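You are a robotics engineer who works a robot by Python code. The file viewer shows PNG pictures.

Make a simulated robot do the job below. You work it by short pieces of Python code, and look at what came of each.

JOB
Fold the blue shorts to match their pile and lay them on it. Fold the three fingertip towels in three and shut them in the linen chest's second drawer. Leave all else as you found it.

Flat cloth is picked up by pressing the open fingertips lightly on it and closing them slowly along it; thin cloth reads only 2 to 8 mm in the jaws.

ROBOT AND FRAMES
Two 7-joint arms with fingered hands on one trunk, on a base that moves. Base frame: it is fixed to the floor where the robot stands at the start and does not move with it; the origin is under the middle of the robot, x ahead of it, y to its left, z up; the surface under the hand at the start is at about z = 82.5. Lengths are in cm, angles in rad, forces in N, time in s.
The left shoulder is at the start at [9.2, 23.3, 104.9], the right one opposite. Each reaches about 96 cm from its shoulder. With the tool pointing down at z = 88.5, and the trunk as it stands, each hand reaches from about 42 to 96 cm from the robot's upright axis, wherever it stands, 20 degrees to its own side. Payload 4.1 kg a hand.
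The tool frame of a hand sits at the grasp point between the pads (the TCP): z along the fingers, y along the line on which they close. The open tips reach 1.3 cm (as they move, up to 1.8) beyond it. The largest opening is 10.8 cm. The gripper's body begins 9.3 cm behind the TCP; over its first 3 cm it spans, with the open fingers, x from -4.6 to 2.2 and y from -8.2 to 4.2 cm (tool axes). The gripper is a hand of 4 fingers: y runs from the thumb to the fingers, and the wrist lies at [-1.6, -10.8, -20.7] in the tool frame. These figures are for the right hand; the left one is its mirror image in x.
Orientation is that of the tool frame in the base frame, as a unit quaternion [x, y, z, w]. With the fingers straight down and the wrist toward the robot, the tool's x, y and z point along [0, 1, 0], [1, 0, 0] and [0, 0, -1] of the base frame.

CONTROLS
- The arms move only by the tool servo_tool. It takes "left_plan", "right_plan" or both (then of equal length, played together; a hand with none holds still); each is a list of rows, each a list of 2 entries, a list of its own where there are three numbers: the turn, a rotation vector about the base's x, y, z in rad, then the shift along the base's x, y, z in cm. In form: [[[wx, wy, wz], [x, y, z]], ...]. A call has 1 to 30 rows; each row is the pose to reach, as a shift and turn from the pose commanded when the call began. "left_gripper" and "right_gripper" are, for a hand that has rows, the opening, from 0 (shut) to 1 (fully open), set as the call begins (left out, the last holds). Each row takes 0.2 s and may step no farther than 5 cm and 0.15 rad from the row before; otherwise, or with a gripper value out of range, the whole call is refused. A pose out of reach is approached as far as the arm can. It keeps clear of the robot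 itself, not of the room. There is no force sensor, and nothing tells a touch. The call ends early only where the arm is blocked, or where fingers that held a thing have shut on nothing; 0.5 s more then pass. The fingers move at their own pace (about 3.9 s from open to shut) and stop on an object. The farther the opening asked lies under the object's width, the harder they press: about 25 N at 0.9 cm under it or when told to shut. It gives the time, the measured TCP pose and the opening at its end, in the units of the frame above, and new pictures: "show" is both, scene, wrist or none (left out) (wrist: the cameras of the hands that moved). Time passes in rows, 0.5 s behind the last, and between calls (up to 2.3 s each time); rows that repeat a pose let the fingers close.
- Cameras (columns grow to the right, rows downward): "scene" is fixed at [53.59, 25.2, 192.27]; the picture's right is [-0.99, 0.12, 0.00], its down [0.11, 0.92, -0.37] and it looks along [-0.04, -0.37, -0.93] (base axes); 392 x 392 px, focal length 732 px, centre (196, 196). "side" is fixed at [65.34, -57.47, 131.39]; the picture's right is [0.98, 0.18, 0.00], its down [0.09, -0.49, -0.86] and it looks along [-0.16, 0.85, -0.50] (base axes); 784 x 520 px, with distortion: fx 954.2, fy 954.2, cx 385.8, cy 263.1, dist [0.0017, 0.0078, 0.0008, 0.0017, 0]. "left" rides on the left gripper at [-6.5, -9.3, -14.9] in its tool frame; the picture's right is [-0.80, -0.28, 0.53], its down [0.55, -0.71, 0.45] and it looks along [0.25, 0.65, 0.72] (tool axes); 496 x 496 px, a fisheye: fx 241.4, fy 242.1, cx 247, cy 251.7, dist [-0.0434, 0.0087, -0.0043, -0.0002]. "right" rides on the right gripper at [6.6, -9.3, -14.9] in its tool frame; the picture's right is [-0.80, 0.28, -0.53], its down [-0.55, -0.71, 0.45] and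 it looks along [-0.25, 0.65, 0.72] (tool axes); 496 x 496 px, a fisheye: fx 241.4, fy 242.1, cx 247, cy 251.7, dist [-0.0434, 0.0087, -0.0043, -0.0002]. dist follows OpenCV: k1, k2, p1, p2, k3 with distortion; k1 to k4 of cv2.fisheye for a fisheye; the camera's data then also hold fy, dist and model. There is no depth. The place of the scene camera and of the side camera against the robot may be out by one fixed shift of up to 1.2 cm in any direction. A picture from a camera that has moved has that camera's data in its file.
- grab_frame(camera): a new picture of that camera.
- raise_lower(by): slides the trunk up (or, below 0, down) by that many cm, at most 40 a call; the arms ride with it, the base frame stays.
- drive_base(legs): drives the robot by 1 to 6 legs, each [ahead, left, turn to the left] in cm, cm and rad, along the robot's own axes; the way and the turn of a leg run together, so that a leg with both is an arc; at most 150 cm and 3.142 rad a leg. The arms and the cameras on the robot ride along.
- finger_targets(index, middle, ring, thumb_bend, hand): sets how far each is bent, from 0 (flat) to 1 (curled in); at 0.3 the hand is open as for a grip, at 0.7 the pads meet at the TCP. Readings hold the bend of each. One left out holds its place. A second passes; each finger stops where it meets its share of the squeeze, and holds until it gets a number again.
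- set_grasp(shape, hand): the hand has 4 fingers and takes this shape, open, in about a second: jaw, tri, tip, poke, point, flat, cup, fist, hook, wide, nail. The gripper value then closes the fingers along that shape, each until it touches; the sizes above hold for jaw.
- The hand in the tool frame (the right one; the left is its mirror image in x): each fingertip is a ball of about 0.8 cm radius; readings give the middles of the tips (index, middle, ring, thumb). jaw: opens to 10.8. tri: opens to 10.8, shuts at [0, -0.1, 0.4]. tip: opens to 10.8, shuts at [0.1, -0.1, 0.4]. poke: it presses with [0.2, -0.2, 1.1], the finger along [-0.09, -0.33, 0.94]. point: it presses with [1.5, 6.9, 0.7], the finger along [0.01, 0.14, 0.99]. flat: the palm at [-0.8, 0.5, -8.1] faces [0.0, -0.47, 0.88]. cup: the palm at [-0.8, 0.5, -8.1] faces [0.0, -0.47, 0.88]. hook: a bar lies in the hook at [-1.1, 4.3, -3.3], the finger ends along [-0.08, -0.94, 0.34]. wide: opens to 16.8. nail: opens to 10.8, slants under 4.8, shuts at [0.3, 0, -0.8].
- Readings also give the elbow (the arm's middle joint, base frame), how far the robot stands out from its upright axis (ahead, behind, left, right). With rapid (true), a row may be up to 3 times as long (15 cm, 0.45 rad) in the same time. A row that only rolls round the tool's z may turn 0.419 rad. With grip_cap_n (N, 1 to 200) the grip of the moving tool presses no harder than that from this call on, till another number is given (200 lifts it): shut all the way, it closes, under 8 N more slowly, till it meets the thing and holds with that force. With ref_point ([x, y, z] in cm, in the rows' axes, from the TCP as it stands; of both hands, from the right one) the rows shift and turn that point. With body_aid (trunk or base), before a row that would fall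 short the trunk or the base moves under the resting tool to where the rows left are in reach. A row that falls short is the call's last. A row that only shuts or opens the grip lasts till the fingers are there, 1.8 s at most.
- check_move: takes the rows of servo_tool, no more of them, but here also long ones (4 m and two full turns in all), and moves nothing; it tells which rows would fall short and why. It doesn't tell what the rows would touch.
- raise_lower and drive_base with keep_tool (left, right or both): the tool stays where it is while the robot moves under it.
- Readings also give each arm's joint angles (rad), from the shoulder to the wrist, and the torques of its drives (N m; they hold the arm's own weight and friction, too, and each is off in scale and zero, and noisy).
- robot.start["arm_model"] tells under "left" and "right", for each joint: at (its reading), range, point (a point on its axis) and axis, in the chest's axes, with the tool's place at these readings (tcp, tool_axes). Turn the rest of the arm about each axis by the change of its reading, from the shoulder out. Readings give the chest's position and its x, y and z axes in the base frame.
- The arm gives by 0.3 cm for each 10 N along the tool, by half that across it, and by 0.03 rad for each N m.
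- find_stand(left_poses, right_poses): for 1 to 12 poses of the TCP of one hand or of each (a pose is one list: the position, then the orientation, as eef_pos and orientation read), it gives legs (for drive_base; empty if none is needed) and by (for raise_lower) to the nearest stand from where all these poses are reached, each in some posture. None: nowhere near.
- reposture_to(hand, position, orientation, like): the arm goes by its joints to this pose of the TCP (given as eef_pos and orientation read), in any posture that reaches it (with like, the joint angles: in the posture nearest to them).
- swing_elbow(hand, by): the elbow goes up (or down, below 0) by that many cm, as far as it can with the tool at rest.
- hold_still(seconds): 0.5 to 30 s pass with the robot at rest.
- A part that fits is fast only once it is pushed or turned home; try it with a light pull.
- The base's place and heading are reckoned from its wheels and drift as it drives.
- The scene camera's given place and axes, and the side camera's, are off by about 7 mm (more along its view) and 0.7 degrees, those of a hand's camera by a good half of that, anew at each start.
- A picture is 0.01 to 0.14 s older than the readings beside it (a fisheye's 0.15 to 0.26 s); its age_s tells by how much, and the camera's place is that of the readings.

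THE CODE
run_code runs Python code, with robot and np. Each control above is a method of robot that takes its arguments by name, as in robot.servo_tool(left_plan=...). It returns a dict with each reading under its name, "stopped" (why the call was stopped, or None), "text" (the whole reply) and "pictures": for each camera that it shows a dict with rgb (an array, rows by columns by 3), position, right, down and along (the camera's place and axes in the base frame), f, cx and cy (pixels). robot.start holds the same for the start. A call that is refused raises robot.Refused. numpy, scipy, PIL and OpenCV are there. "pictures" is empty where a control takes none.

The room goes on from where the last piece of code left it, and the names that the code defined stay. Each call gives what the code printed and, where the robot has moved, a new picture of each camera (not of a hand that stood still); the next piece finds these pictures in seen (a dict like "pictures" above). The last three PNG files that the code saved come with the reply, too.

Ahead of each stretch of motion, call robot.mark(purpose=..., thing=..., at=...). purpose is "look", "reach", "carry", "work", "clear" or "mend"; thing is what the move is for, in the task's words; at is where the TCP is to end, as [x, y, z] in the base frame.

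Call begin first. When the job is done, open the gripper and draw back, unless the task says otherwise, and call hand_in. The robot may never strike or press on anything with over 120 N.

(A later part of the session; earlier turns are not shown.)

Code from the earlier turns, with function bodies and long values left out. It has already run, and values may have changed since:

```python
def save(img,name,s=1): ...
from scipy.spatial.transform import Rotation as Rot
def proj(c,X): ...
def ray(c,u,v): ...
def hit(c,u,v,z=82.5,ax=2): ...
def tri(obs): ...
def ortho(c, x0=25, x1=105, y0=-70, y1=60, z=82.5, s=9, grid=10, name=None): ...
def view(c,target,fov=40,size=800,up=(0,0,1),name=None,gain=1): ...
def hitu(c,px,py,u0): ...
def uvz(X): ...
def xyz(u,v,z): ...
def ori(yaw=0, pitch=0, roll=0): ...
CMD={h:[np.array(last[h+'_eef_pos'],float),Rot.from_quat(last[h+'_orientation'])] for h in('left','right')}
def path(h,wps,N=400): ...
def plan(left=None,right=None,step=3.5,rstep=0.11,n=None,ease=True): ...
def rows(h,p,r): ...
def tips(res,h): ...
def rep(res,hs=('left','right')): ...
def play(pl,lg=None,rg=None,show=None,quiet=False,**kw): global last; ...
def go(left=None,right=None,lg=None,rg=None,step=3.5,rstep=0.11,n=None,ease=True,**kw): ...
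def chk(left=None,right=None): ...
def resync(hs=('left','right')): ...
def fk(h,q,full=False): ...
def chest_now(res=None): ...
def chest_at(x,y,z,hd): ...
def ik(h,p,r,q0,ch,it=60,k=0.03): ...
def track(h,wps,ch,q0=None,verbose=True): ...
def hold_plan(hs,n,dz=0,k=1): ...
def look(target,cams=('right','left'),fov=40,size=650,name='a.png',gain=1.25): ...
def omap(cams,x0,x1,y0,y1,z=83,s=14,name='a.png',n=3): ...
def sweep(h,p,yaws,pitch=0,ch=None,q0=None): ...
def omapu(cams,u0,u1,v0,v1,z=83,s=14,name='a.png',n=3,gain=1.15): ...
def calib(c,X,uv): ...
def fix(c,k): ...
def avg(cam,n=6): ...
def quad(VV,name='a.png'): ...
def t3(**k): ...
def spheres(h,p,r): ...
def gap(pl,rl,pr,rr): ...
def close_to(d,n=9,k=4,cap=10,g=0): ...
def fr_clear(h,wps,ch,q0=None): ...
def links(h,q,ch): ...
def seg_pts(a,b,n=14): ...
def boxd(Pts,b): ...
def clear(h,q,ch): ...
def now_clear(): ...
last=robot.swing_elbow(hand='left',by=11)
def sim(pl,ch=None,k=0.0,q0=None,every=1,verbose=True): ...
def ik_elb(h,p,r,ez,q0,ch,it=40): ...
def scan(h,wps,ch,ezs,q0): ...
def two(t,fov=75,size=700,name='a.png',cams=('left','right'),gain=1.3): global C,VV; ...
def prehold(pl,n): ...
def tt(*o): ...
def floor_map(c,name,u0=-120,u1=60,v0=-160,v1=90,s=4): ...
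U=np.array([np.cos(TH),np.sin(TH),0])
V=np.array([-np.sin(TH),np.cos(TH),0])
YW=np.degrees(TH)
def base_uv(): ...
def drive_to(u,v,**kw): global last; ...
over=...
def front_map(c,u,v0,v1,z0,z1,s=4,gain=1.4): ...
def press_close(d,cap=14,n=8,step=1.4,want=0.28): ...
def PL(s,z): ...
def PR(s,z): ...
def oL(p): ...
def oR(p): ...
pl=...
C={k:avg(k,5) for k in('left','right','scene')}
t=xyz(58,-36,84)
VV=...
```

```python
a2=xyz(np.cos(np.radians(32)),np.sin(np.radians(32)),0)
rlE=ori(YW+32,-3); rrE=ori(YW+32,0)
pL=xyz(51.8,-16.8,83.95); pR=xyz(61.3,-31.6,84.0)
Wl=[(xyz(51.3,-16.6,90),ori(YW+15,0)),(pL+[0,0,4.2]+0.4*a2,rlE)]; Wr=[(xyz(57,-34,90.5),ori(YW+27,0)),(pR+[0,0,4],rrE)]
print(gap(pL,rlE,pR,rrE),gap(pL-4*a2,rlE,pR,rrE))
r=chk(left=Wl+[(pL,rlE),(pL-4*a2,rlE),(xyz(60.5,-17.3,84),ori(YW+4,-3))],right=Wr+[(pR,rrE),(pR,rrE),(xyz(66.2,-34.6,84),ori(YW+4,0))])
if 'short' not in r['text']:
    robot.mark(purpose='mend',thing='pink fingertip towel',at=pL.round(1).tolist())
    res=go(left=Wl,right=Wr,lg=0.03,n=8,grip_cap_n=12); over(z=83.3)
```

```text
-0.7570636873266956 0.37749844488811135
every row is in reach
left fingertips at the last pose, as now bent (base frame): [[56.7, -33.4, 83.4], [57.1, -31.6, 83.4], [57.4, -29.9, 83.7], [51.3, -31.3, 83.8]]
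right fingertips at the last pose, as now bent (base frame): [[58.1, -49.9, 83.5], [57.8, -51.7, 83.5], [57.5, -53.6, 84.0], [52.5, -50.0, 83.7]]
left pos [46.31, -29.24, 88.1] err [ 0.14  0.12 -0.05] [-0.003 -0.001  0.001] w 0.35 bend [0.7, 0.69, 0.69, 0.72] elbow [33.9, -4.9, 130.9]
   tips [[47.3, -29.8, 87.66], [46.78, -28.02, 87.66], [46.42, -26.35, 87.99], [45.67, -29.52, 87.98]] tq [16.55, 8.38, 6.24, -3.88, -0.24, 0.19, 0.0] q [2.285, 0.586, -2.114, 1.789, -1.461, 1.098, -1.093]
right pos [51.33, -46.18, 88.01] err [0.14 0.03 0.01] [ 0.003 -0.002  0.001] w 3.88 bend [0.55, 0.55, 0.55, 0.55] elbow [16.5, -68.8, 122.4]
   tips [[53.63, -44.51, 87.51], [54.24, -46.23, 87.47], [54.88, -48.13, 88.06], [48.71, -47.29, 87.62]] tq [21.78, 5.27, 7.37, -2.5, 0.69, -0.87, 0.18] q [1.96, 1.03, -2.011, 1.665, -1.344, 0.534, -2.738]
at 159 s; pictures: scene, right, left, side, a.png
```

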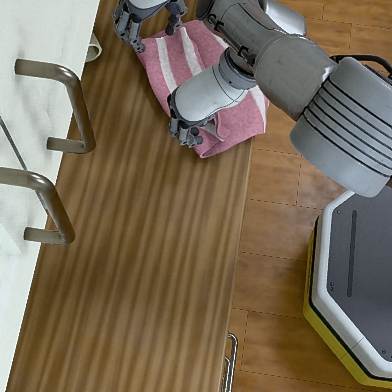

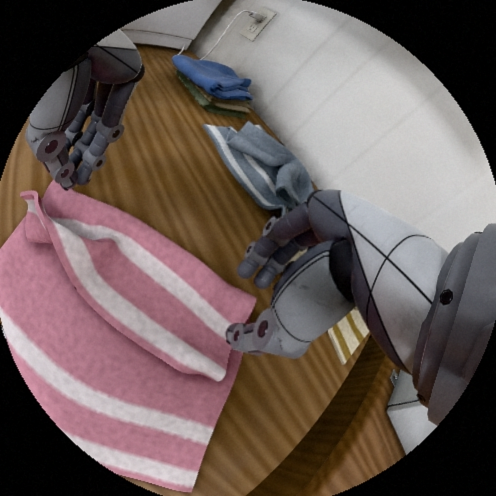

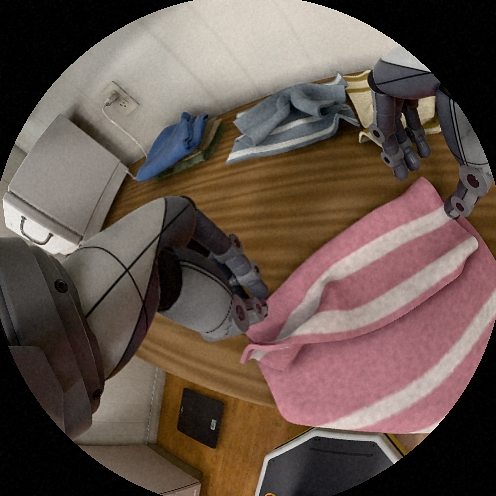

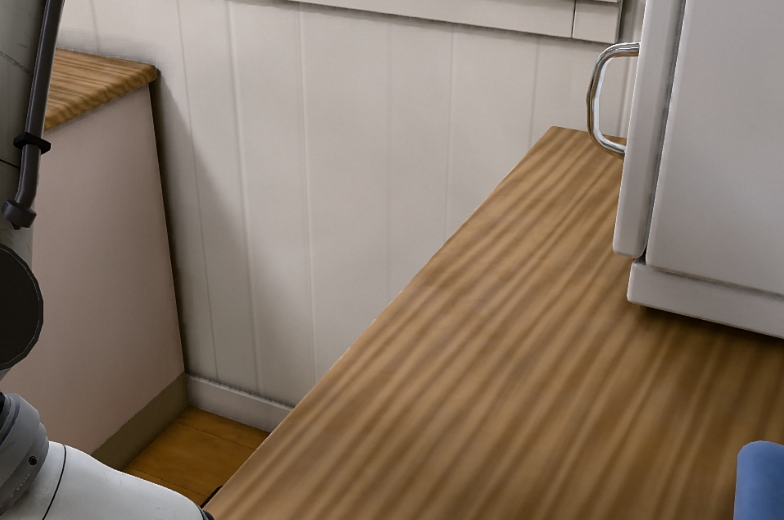

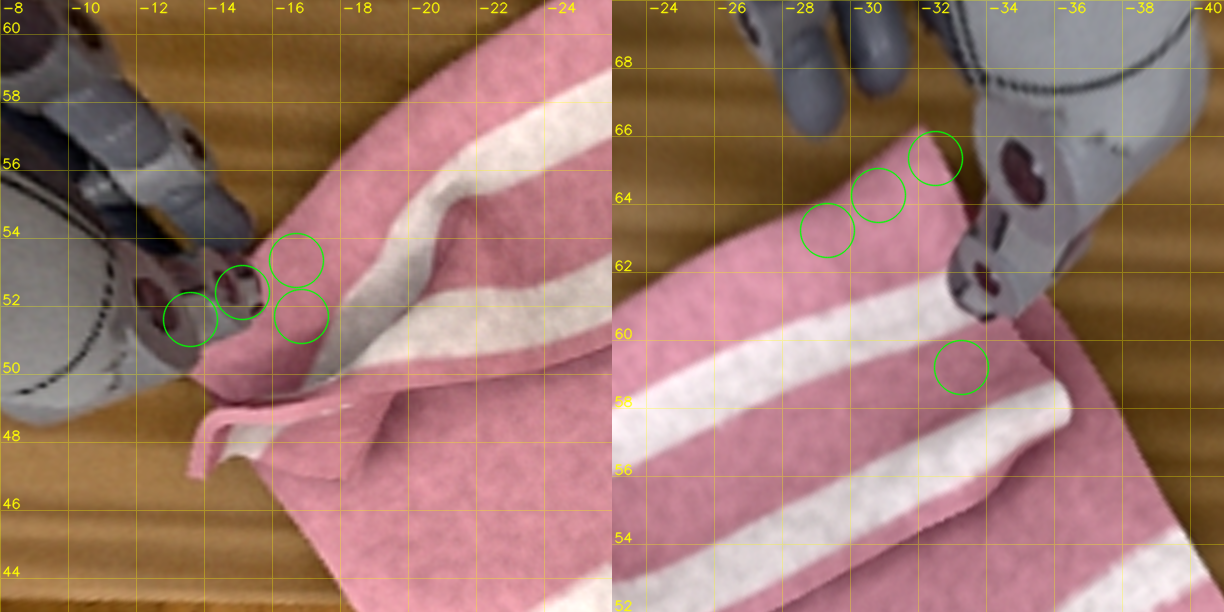

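```python
import inspect
rep(last)
print(base_uv(), uvz(CMD['left'][0]), uvz(CMD['right'][0]))
omapu(['scene','side'],38,100,-55,20,z=83,s=11,name='a.png')
save(avg('side',3)['rgb'],'b.png')
omapu(['left','right'],38,75,-50,-5,z=83,s=17,name='c.png')
```

```text
left pos [46.31, -29.24, 88.1] err [ 0.14  0.12 -0.05] [-0.003 -0.001  0.001] w 0.35 bend [0.7, 0.69, 0.69, 0.72] elbow [33.9, -4.9, 130.9]
   tips [[47.3, -29.8, 87.66], [46.78, -28.02, 87.66], [46.42, -26.35, 87.99], [45.67, -29.52, 87.98]] tq [16.55, 8.38, 6.24, -3.88, -0.24, 0.19, 0.0] q [2.285, 0.586, -2.114, 1.789, -1.461, 1.098, -1.093]
right pos [51.33, -46.18, 88.01] err [0.14 0.03 0.01] [ 0.003 -0.002  0.001] w 3.88 bend [0.55, 0.55, 0.55, 0.55] elbow [16.5, -68.8, 122.4]
   tips [[53.63, -44.51, 87.51], [54.24, -46.23, 87.47], [54.88, -48.13, 88.06], [48.71, -47.29, 87.62]] tq [21.78, 5.27, 7.37, -2.5, 0.69, -0.87, 0.18] q [1.96, 1.03, -2.011, 1.665, -1.344, 0.534, -2.738]
(array([ -3.6, -19.7]), np.float64(-0.2)) [ 52.13921924 -16.58803229  88.15      ] [ 61.3 -31.6  88. ]
at 159 s; pictures: a.png, b.png, c.png
```

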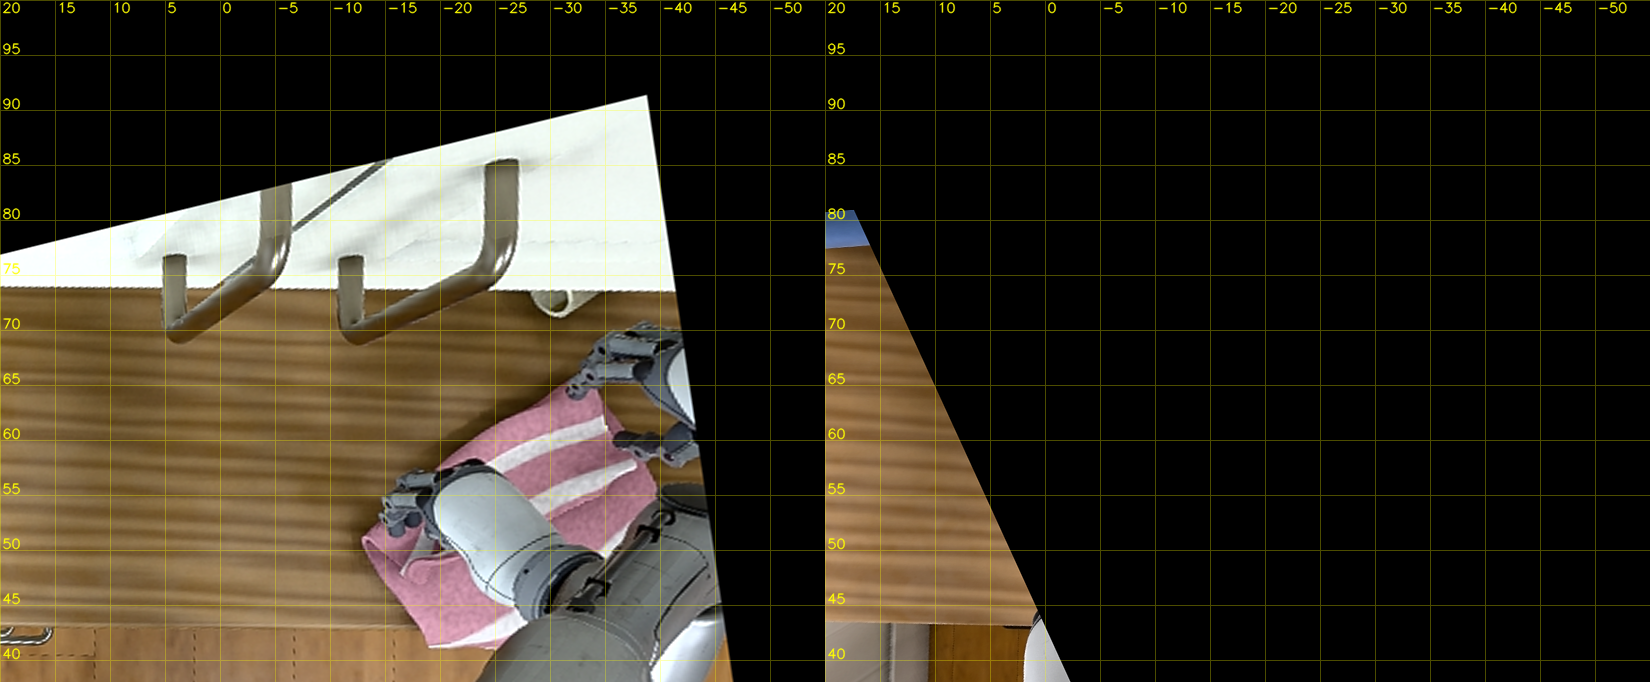

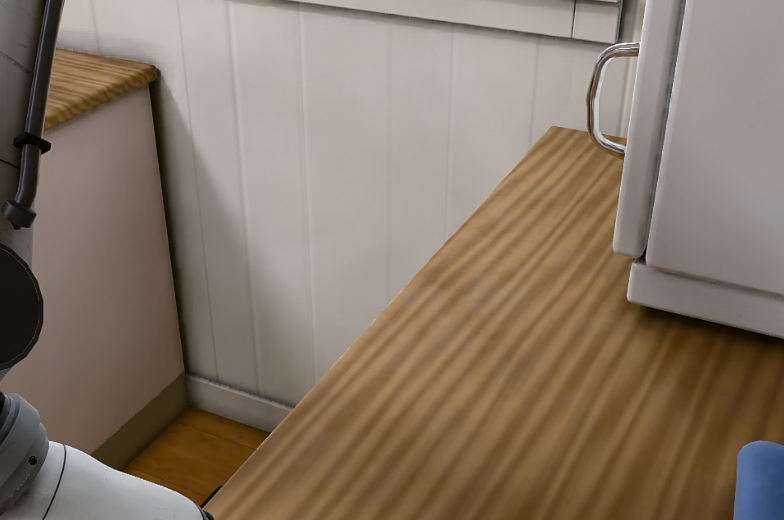

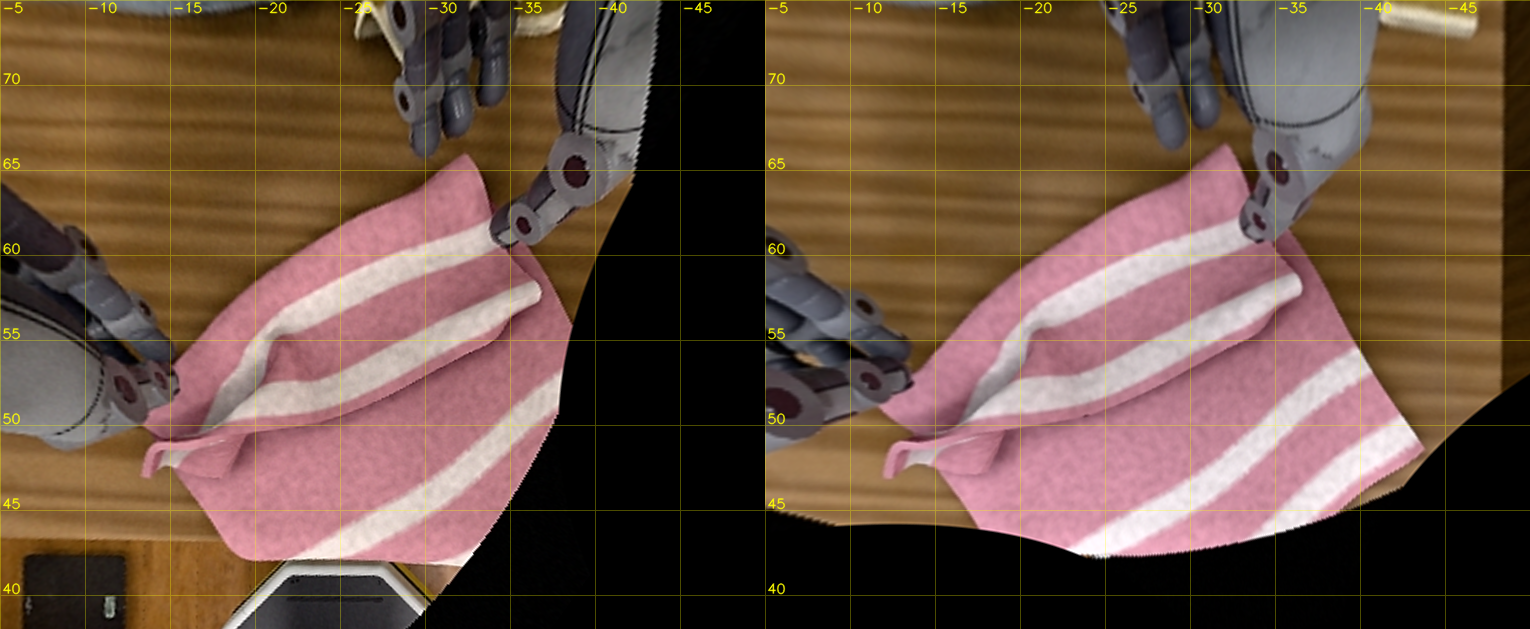

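```python
two(xyz(52,-20,84),fov=70,size=750,name='a.png')
save(np.hstack([avg('left',3)['rgb'],avg('right',3)['rgb']]),'b.png')
over('c.png',z=83,half=10,s=34)
```

```text
at 159 s; pictures: a.png, b.png, c.png
```

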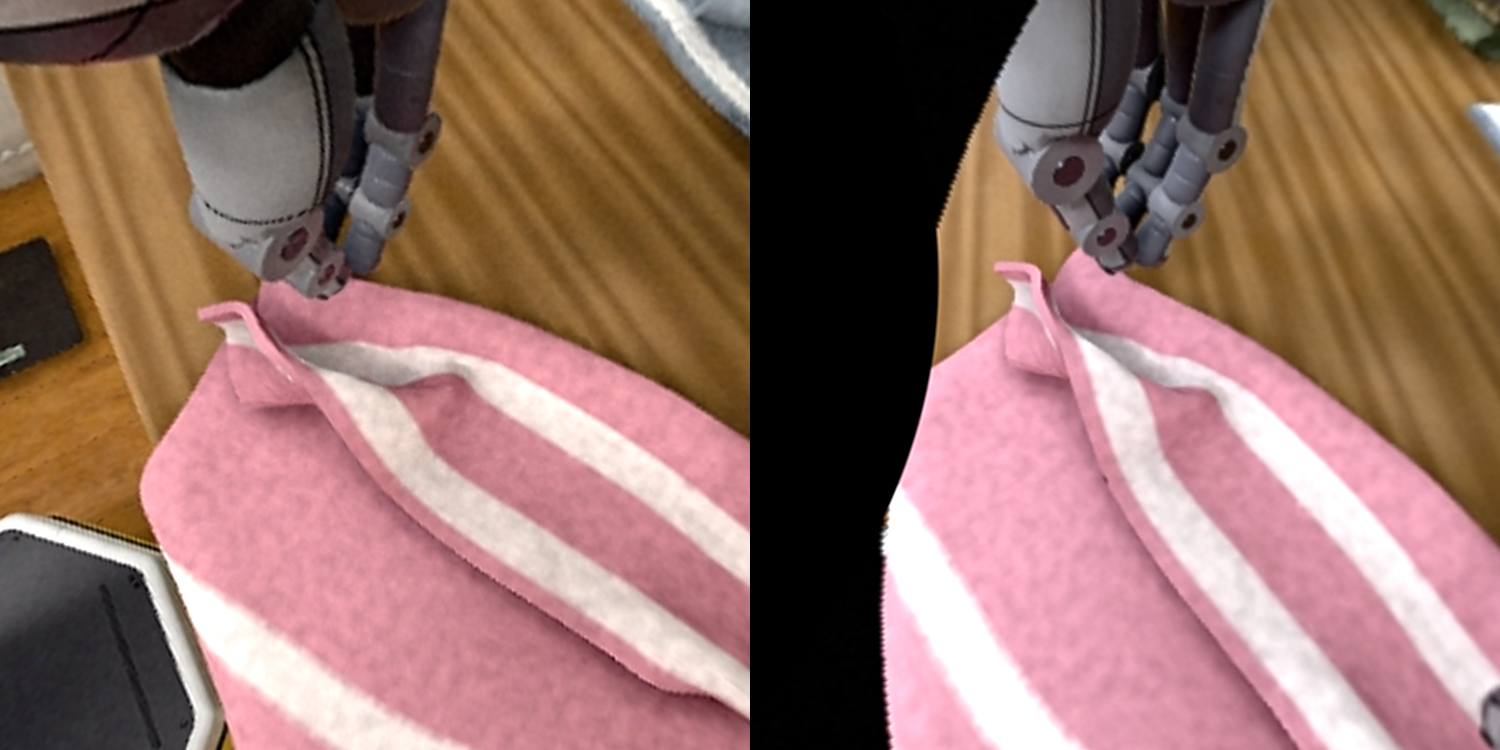

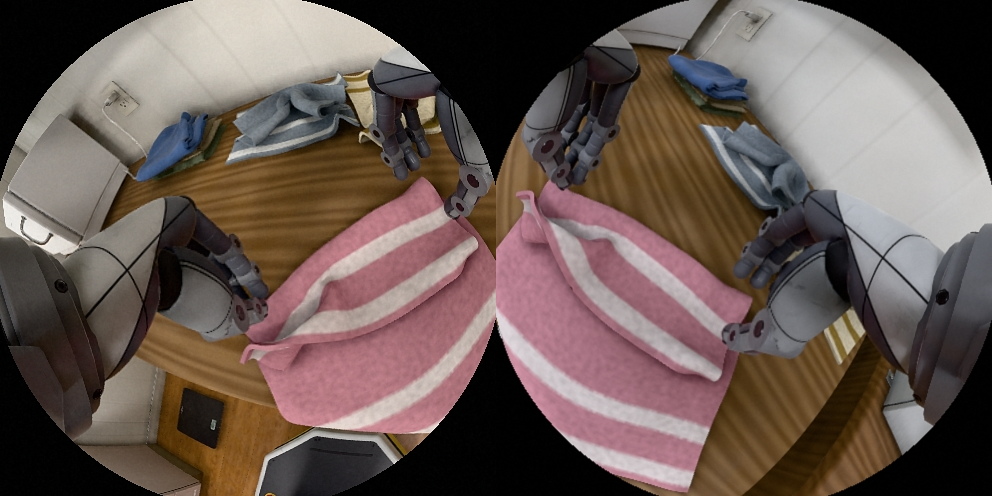

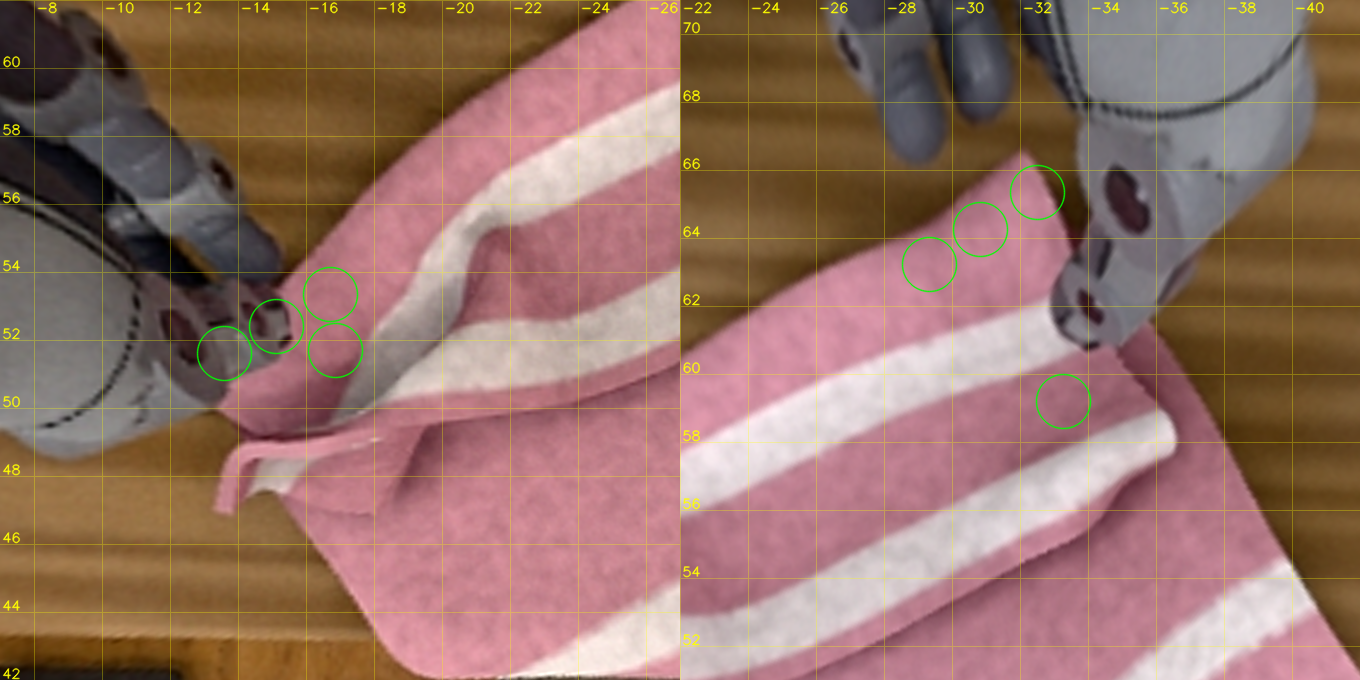

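```python
a2=np.cos(np.radians(32))*U+np.sin(np.radians(32))*V
pL=xyz(51.7,-17.1,83.85); pR=xyz(61.0,-31.3,83.8)
print(gap(pL,rlE,pR,rrE))
robot.mark(purpose='mend',thing='pink fingertip towel',at=pL.tolist())
go(left=[(pL,rlE)],right=[(pR,rrE)],step=1.3)
two(xyz(52,-20,84),fov=70,size=750,name='a.png')
```

```text
-1.3700049083522314
left pos [45.73, -29.66, 84.25] err [0.11 0.08 0.4 ] [-0.006 -0.005  0.001] w 0.38 bend [0.7, 0.7, 0.69, 0.69] elbow [34.7, -7.3, 129.1]
   tips [[46.62, -30.28, 83.79], [46.28, -28.4, 83.84], [45.84, -26.77, 84.13], [44.83, -30.07, 83.97]] tq [12.5, 5.85, 4.53, -1.89, 1.29, -0.05, -0.11] q [2.243, 0.518, -2.14, 1.792, -1.515, 1.056, -1.0]
right pos [51.07, -45.79, 84.22] err [0.09 0.05 0.42] [ 0.002 -0.007 -0.002] w 3.95 bend [0.56, 0.55, 0.55, 0.55] elbow [18.0, -68.0, 121.4]
   tips [[53.36, -44.17, 83.9], [54.06, -45.95, 83.84], [54.61, -47.75, 84.29], [48.45, -46.9, 83.82]] tq [17.16, 2.38, 5.03, -0.2, 0.62, 0.09, 0.17] q [1.936, 0.984, -2.063, 1.674, -1.431, 0.456, -2.644]
at 160 s; pictures: scene, right, left, side, a.png
```

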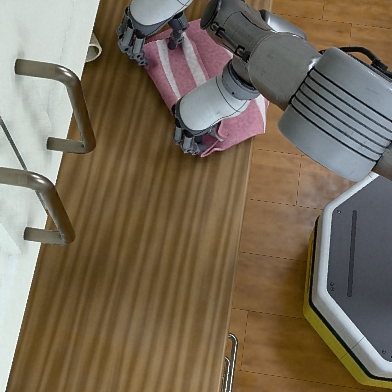

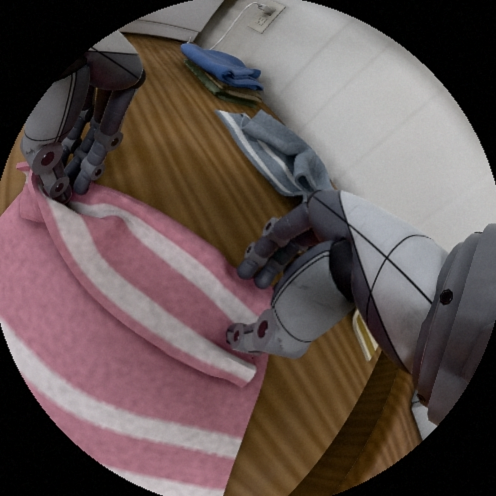

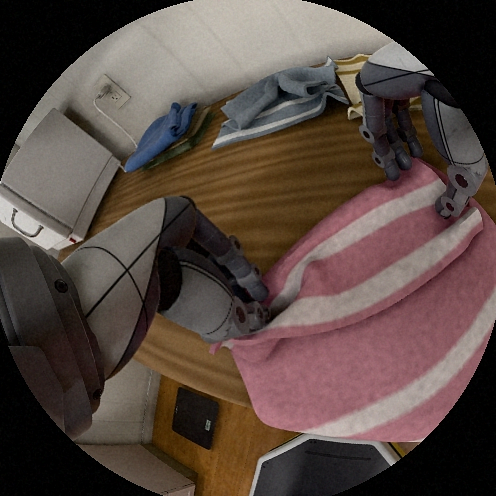

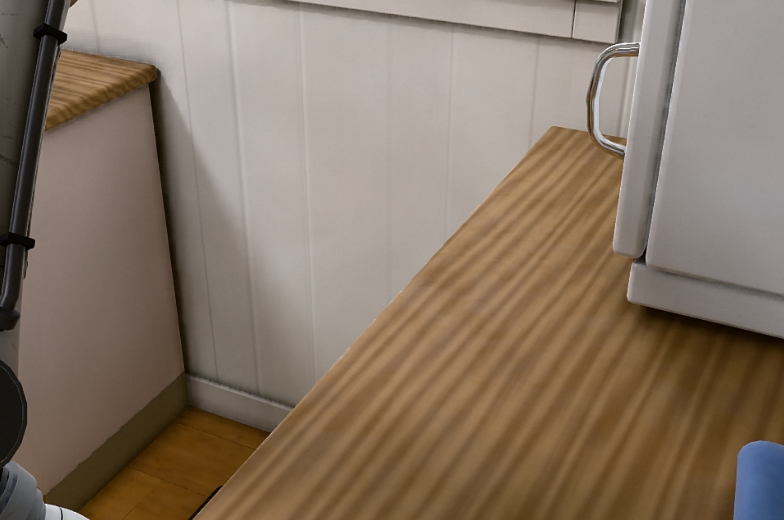

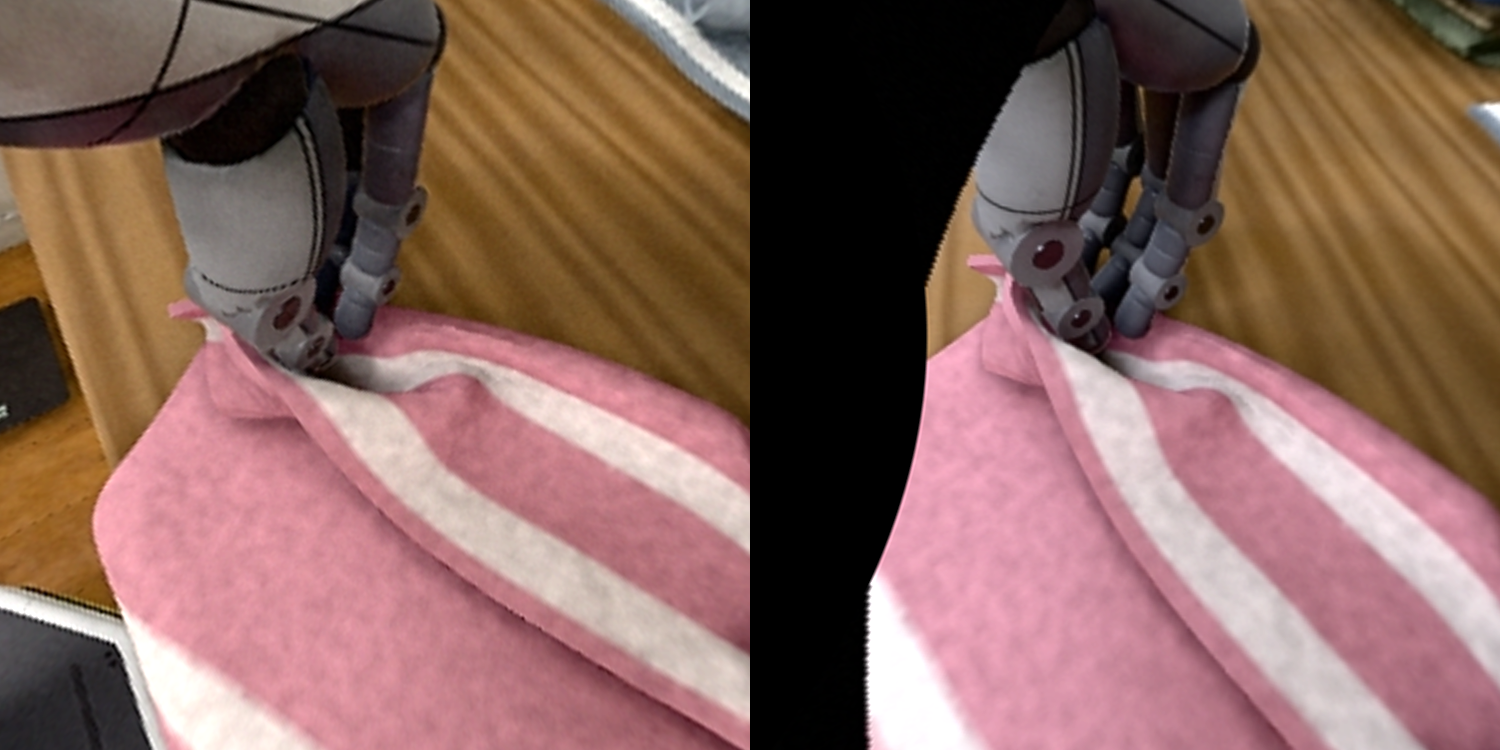

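```python
pL2=pL-3.2*a2+[0,0,0.1]
robot.mark(purpose='mend',thing='pink fingertip towel',at=pL2.tolist())
pl=plan(left=[(pL2,rlE)],n=11,ease=False)
play(pl,lg=0.63)
two(xyz(50,-20,84),fov=70,size=750,name='a.png')
```

```text
left pos [42.86, -30.57, 84.3] err [0.3  0.12 0.35] [-0.001 -0.015  0.001] w 5.08 bend [0.52, 0.5, 0.55, 0.52] elbow [33.7, -9.0, 129.6]
   tips [[46.22, -30.5, 83.86], [45.91, -28.66, 83.86], [44.75, -27.16, 84.18], [39.82, -31.26, 84.24]] tq [12.11, 6.6, 5.71, -1.43, 1.67, -0.48, -0.08] q [2.272, 0.478, -2.112, 1.838, -1.508, 1.08, -0.92]
at 163 s; pictures: scene, left, side, a.png
```

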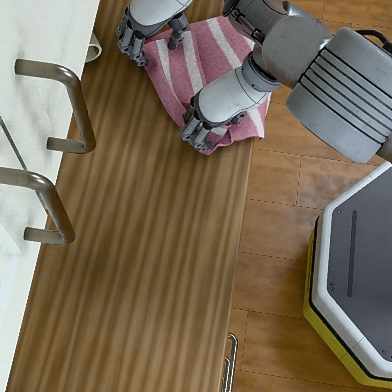

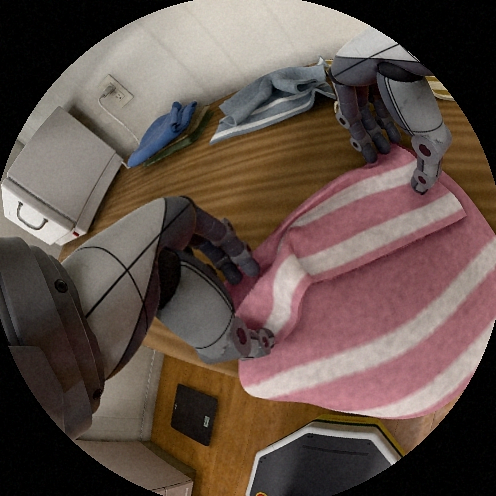

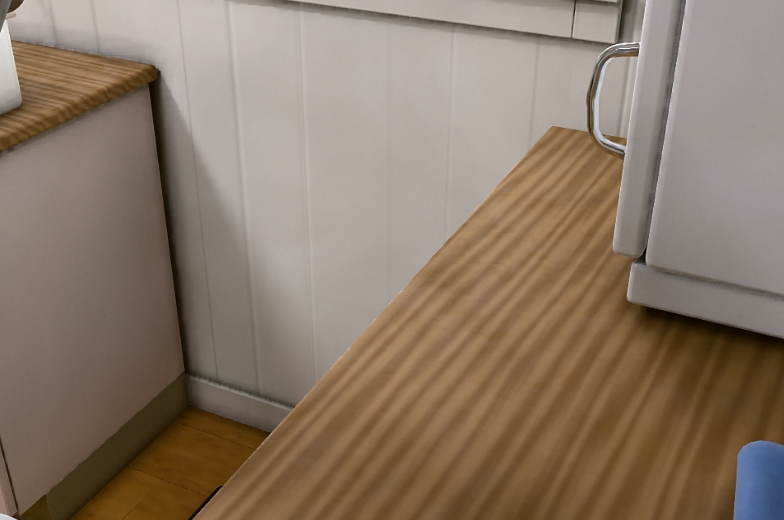

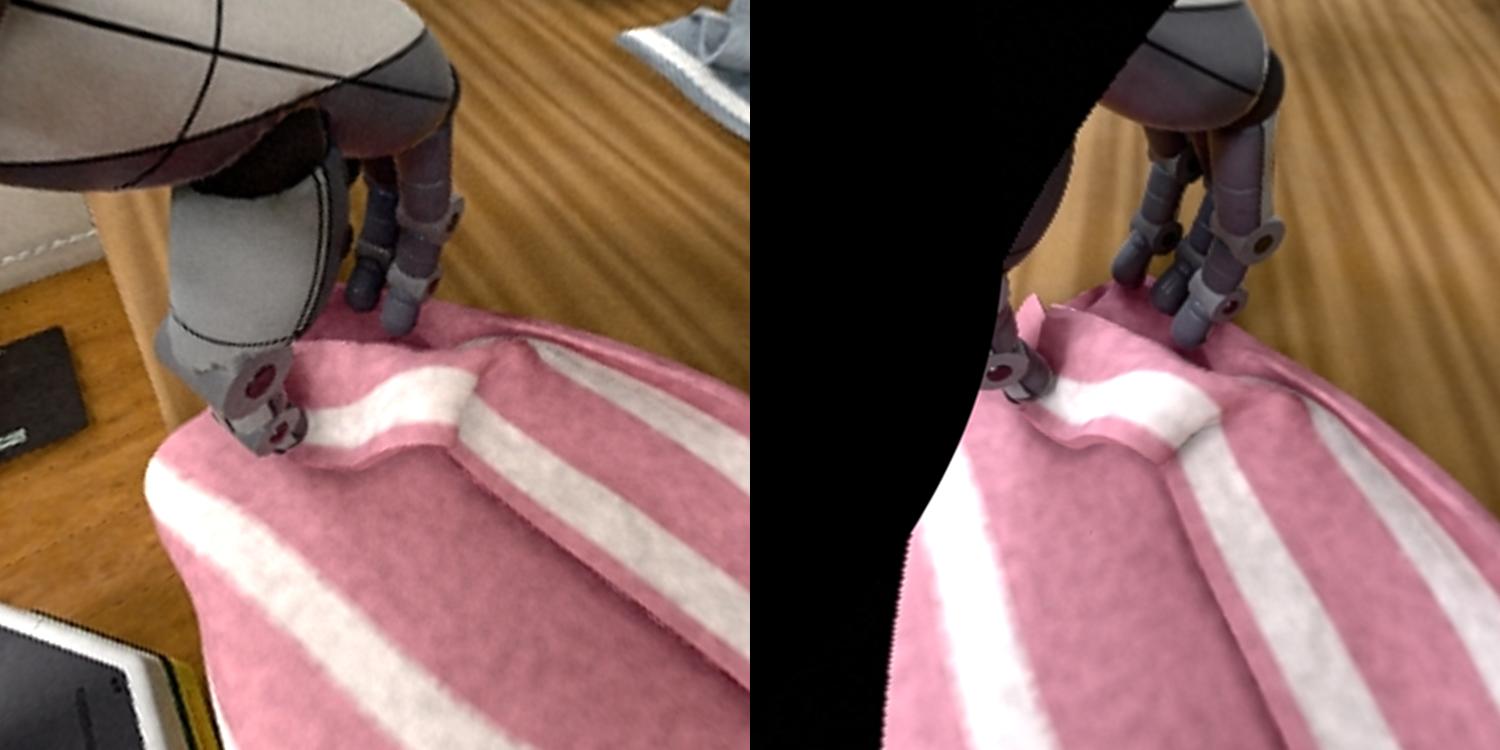

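```python
omapu(['left','right'],36,72,-48,-8,z=83,s=20,name='a.png')
omapu(['scene'],36,72,-48,-5,z=83,s=20,name='b.png')
print([uvz(t).round(1) for t in tips(last,'left')],[uvz(t).round(1) for t in tips(last,'right')])
```

```text
[array([ 52.5, -17.7,  83.9]), array([ 51.7, -16. ,  83.9]), array([ 50.2, -14.8,  84.2]), array([ 46.5, -20.1,  84.2])] [array([ 63. , -28.9,  83.8]), array([ 63.9, -30.6,  83.8]), array([ 65. , -32.2,  84.2]), array([ 58.8, -33. ,  83.8])]
at 166 s; pictures: a.png, b.png
```

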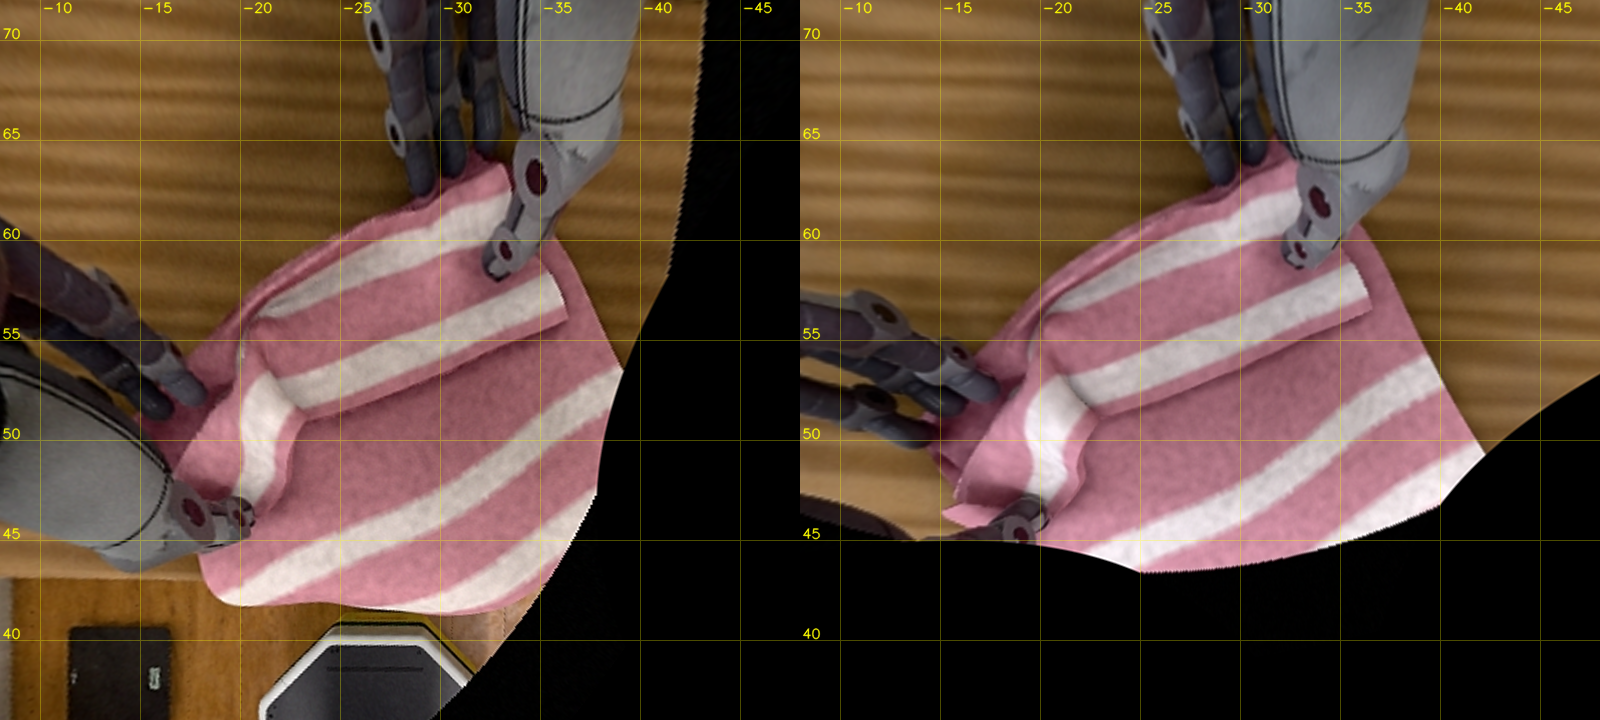

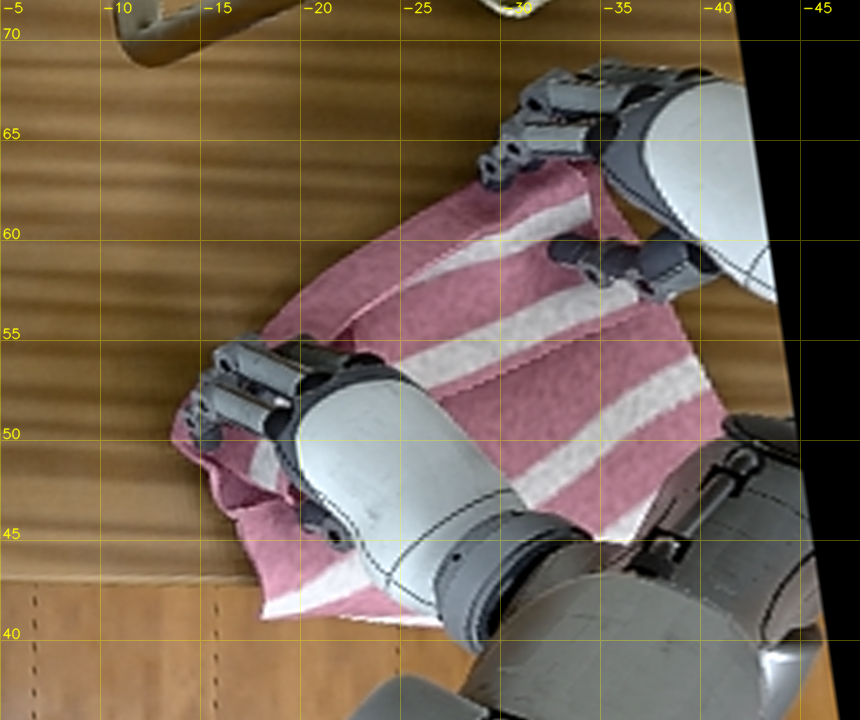

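```python
look({'left':xyz(48,-19,84),'right':xyz(48.5,-18,84),'left2':xyz(59,-29,84),'right2':xyz(58,-28,84)},fov=45,size=600,name='a.png')
```

```text
at 166 s; pictures: a.png
```

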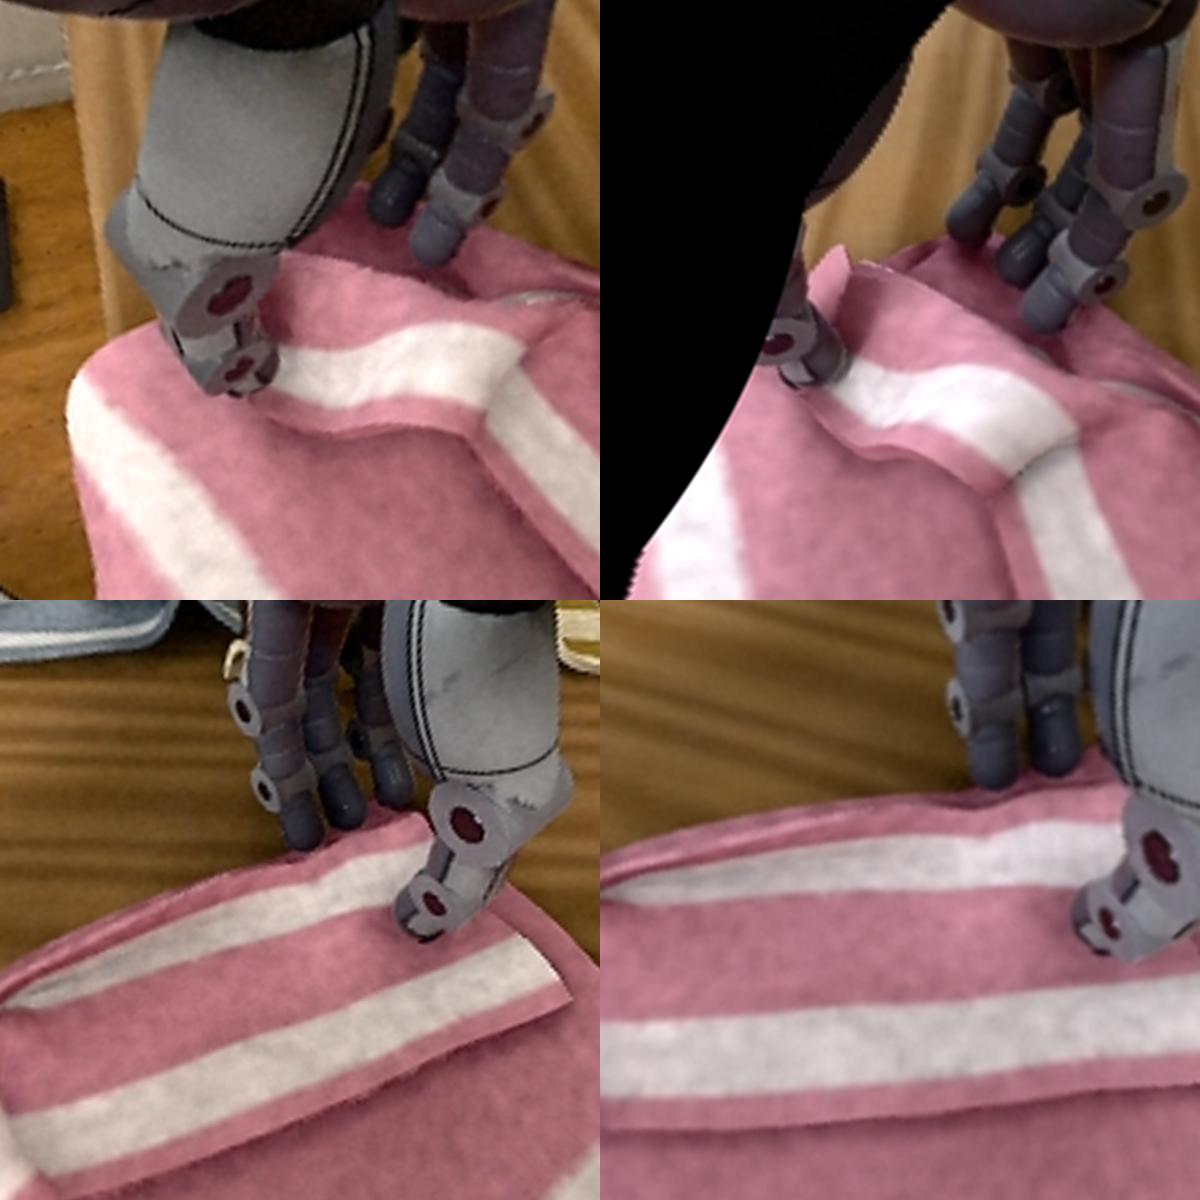

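```python
def rigid(c0,c1,ang,k=4,hs=('left','right'),dz=0):
    out={h:[] for h in hs}
    for i in range(1,k+1):
        t=i/k; R=Rot.from_euler('z',ang*t,degrees=True)
        for h in hs:
            p,r=CMD[h]; d=p-c0; q=R.apply(d)+c0+(c1-c0)*t+[0,0,dz*min(1,2*t)]
            out[h].append((q,R*r))
    return out
W=rigid(xyz(41,-32.2,0),xyz(48.5,-24,0),-29,dz=0.03)
print([uvz(w[-1][0]).round(1) for w in W.values()])
r=chk(**W)
pl=plan(**W,step=1.3); print(len(pl['left'][0])); print(sim(pl))
print(gap(*W['left'][-1],*W['right'][-1]))
```

```text
[array([ 62. , -16.1,  84. ]), array([ 66.4, -32.9,  83.8])]
every row is in reach
left fingertips at the last pose, as now bent (base frame): [[58.8, -32.9, 83.4], [59.5, -31.2, 83.4], [59.2, -29.3, 83.8], [52.8, -30.4, 83.9]]
right fingertips at the last pose, as now bent (base frame): [[58.5, -48.5, 83.4], [58.2, -50.1, 83.4], [57.5, -51.9, 83.8], [53.6, -48.4, 83.6]]
12
left clear {} minmarg 0.44 j3 maxerr 0.0 end q [ 2.07  0.64 -2.11  1.55 -1.59  0.79 -1.71] elb [ 38.   8. 124.]
right clear {} minmarg 0.36 j3 maxerr 0.0 end q [ 2.03  0.8  -2.21  1.52 -1.58  0.6  -1.99] elb [ 37. -54. 124.]
{'left': ({}, np.float64(0.43593284116036957), np.float64(5.4379366746458974e-14), array([ 2.07123471,  0.6421631 , -2.10564658,  1.55347076, -1.59062073,
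        0.79443642, -1.71131285])), 'right': ({}, np.float64(0.36004949484200743), np.float64(3.919078117354768e-14), array([ 2.03141836,  0.80310744, -2.20558051,  1.51970762, -1.58230862,
        0.59657401, -1.9888535 ]))}
-0.48125478911941943
at 166 s; pictures: scene, right, side
```

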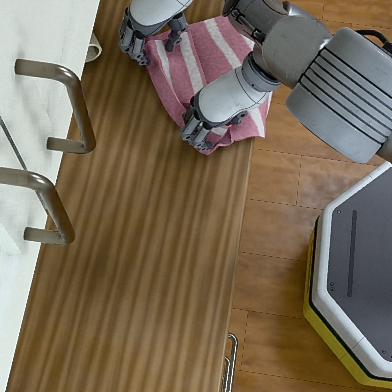

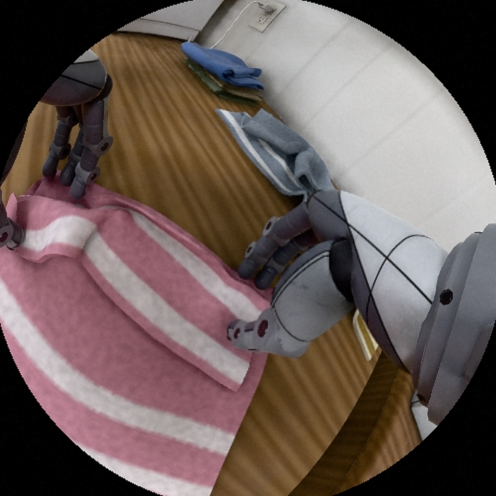

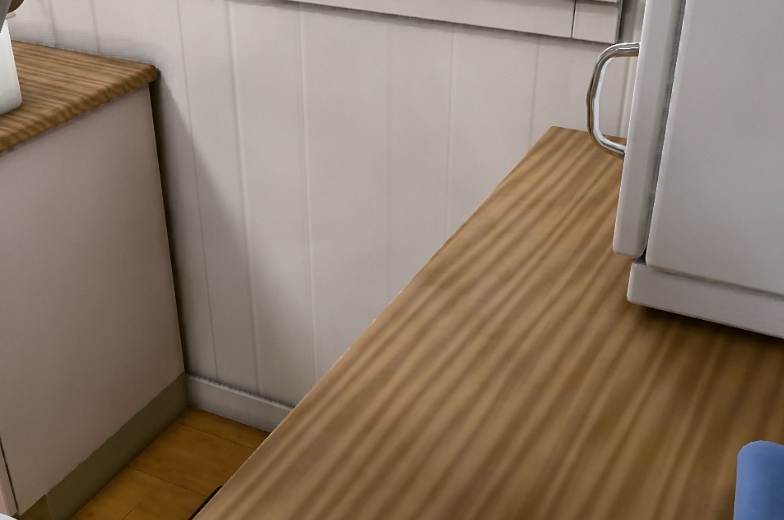

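```python
robot.mark(purpose='mend',thing='pink fingertip towel',at=W['left'][-1][0].tolist())
play(pl)
omapu(['scene','left','right'],40,74,-44,-6,z=83,s=15,name='a.png')
```

```text
left pos [55.87, -31.36, 84.25] err [0.07 0.09 0.27] [ 0.002 -0.01   0.003] w 4.58 bend [0.57, 0.55, 0.57, 0.52] elbow [38.6, -1.9, 125.0]
   tips [[58.35, -32.74, 83.81], [58.96, -30.94, 83.84], [58.84, -29.24, 84.14], [52.91, -30.46, 84.13]] tq [16.31, 5.99, 5.54, -2.93, -0.13, -0.2, 0.12] q [2.087, 0.646, -2.108, 1.573, -1.606, 0.801, -1.686]
right pos [55.89, -48.6, 84.17] err [0.07 0.19 0.34] [0.005 0.007 0.003] w 3.57 bend [0.58, 0.6, 0.62, 0.55] elbow [21.3, -62.5, 123.6]
   tips [[58.36, -48.29, 83.73], [57.84, -49.99, 83.82], [57.16, -51.69, 84.13], [53.25, -48.26, 83.88]] tq [19.55, 5.57, 4.58, -2.85, -0.1, -0.01, 0.14] q [2.025, 0.822, -2.171, 1.529, -1.588, 0.625, -2.0]
at 169 s; pictures: scene, right, left, side, a.png
```

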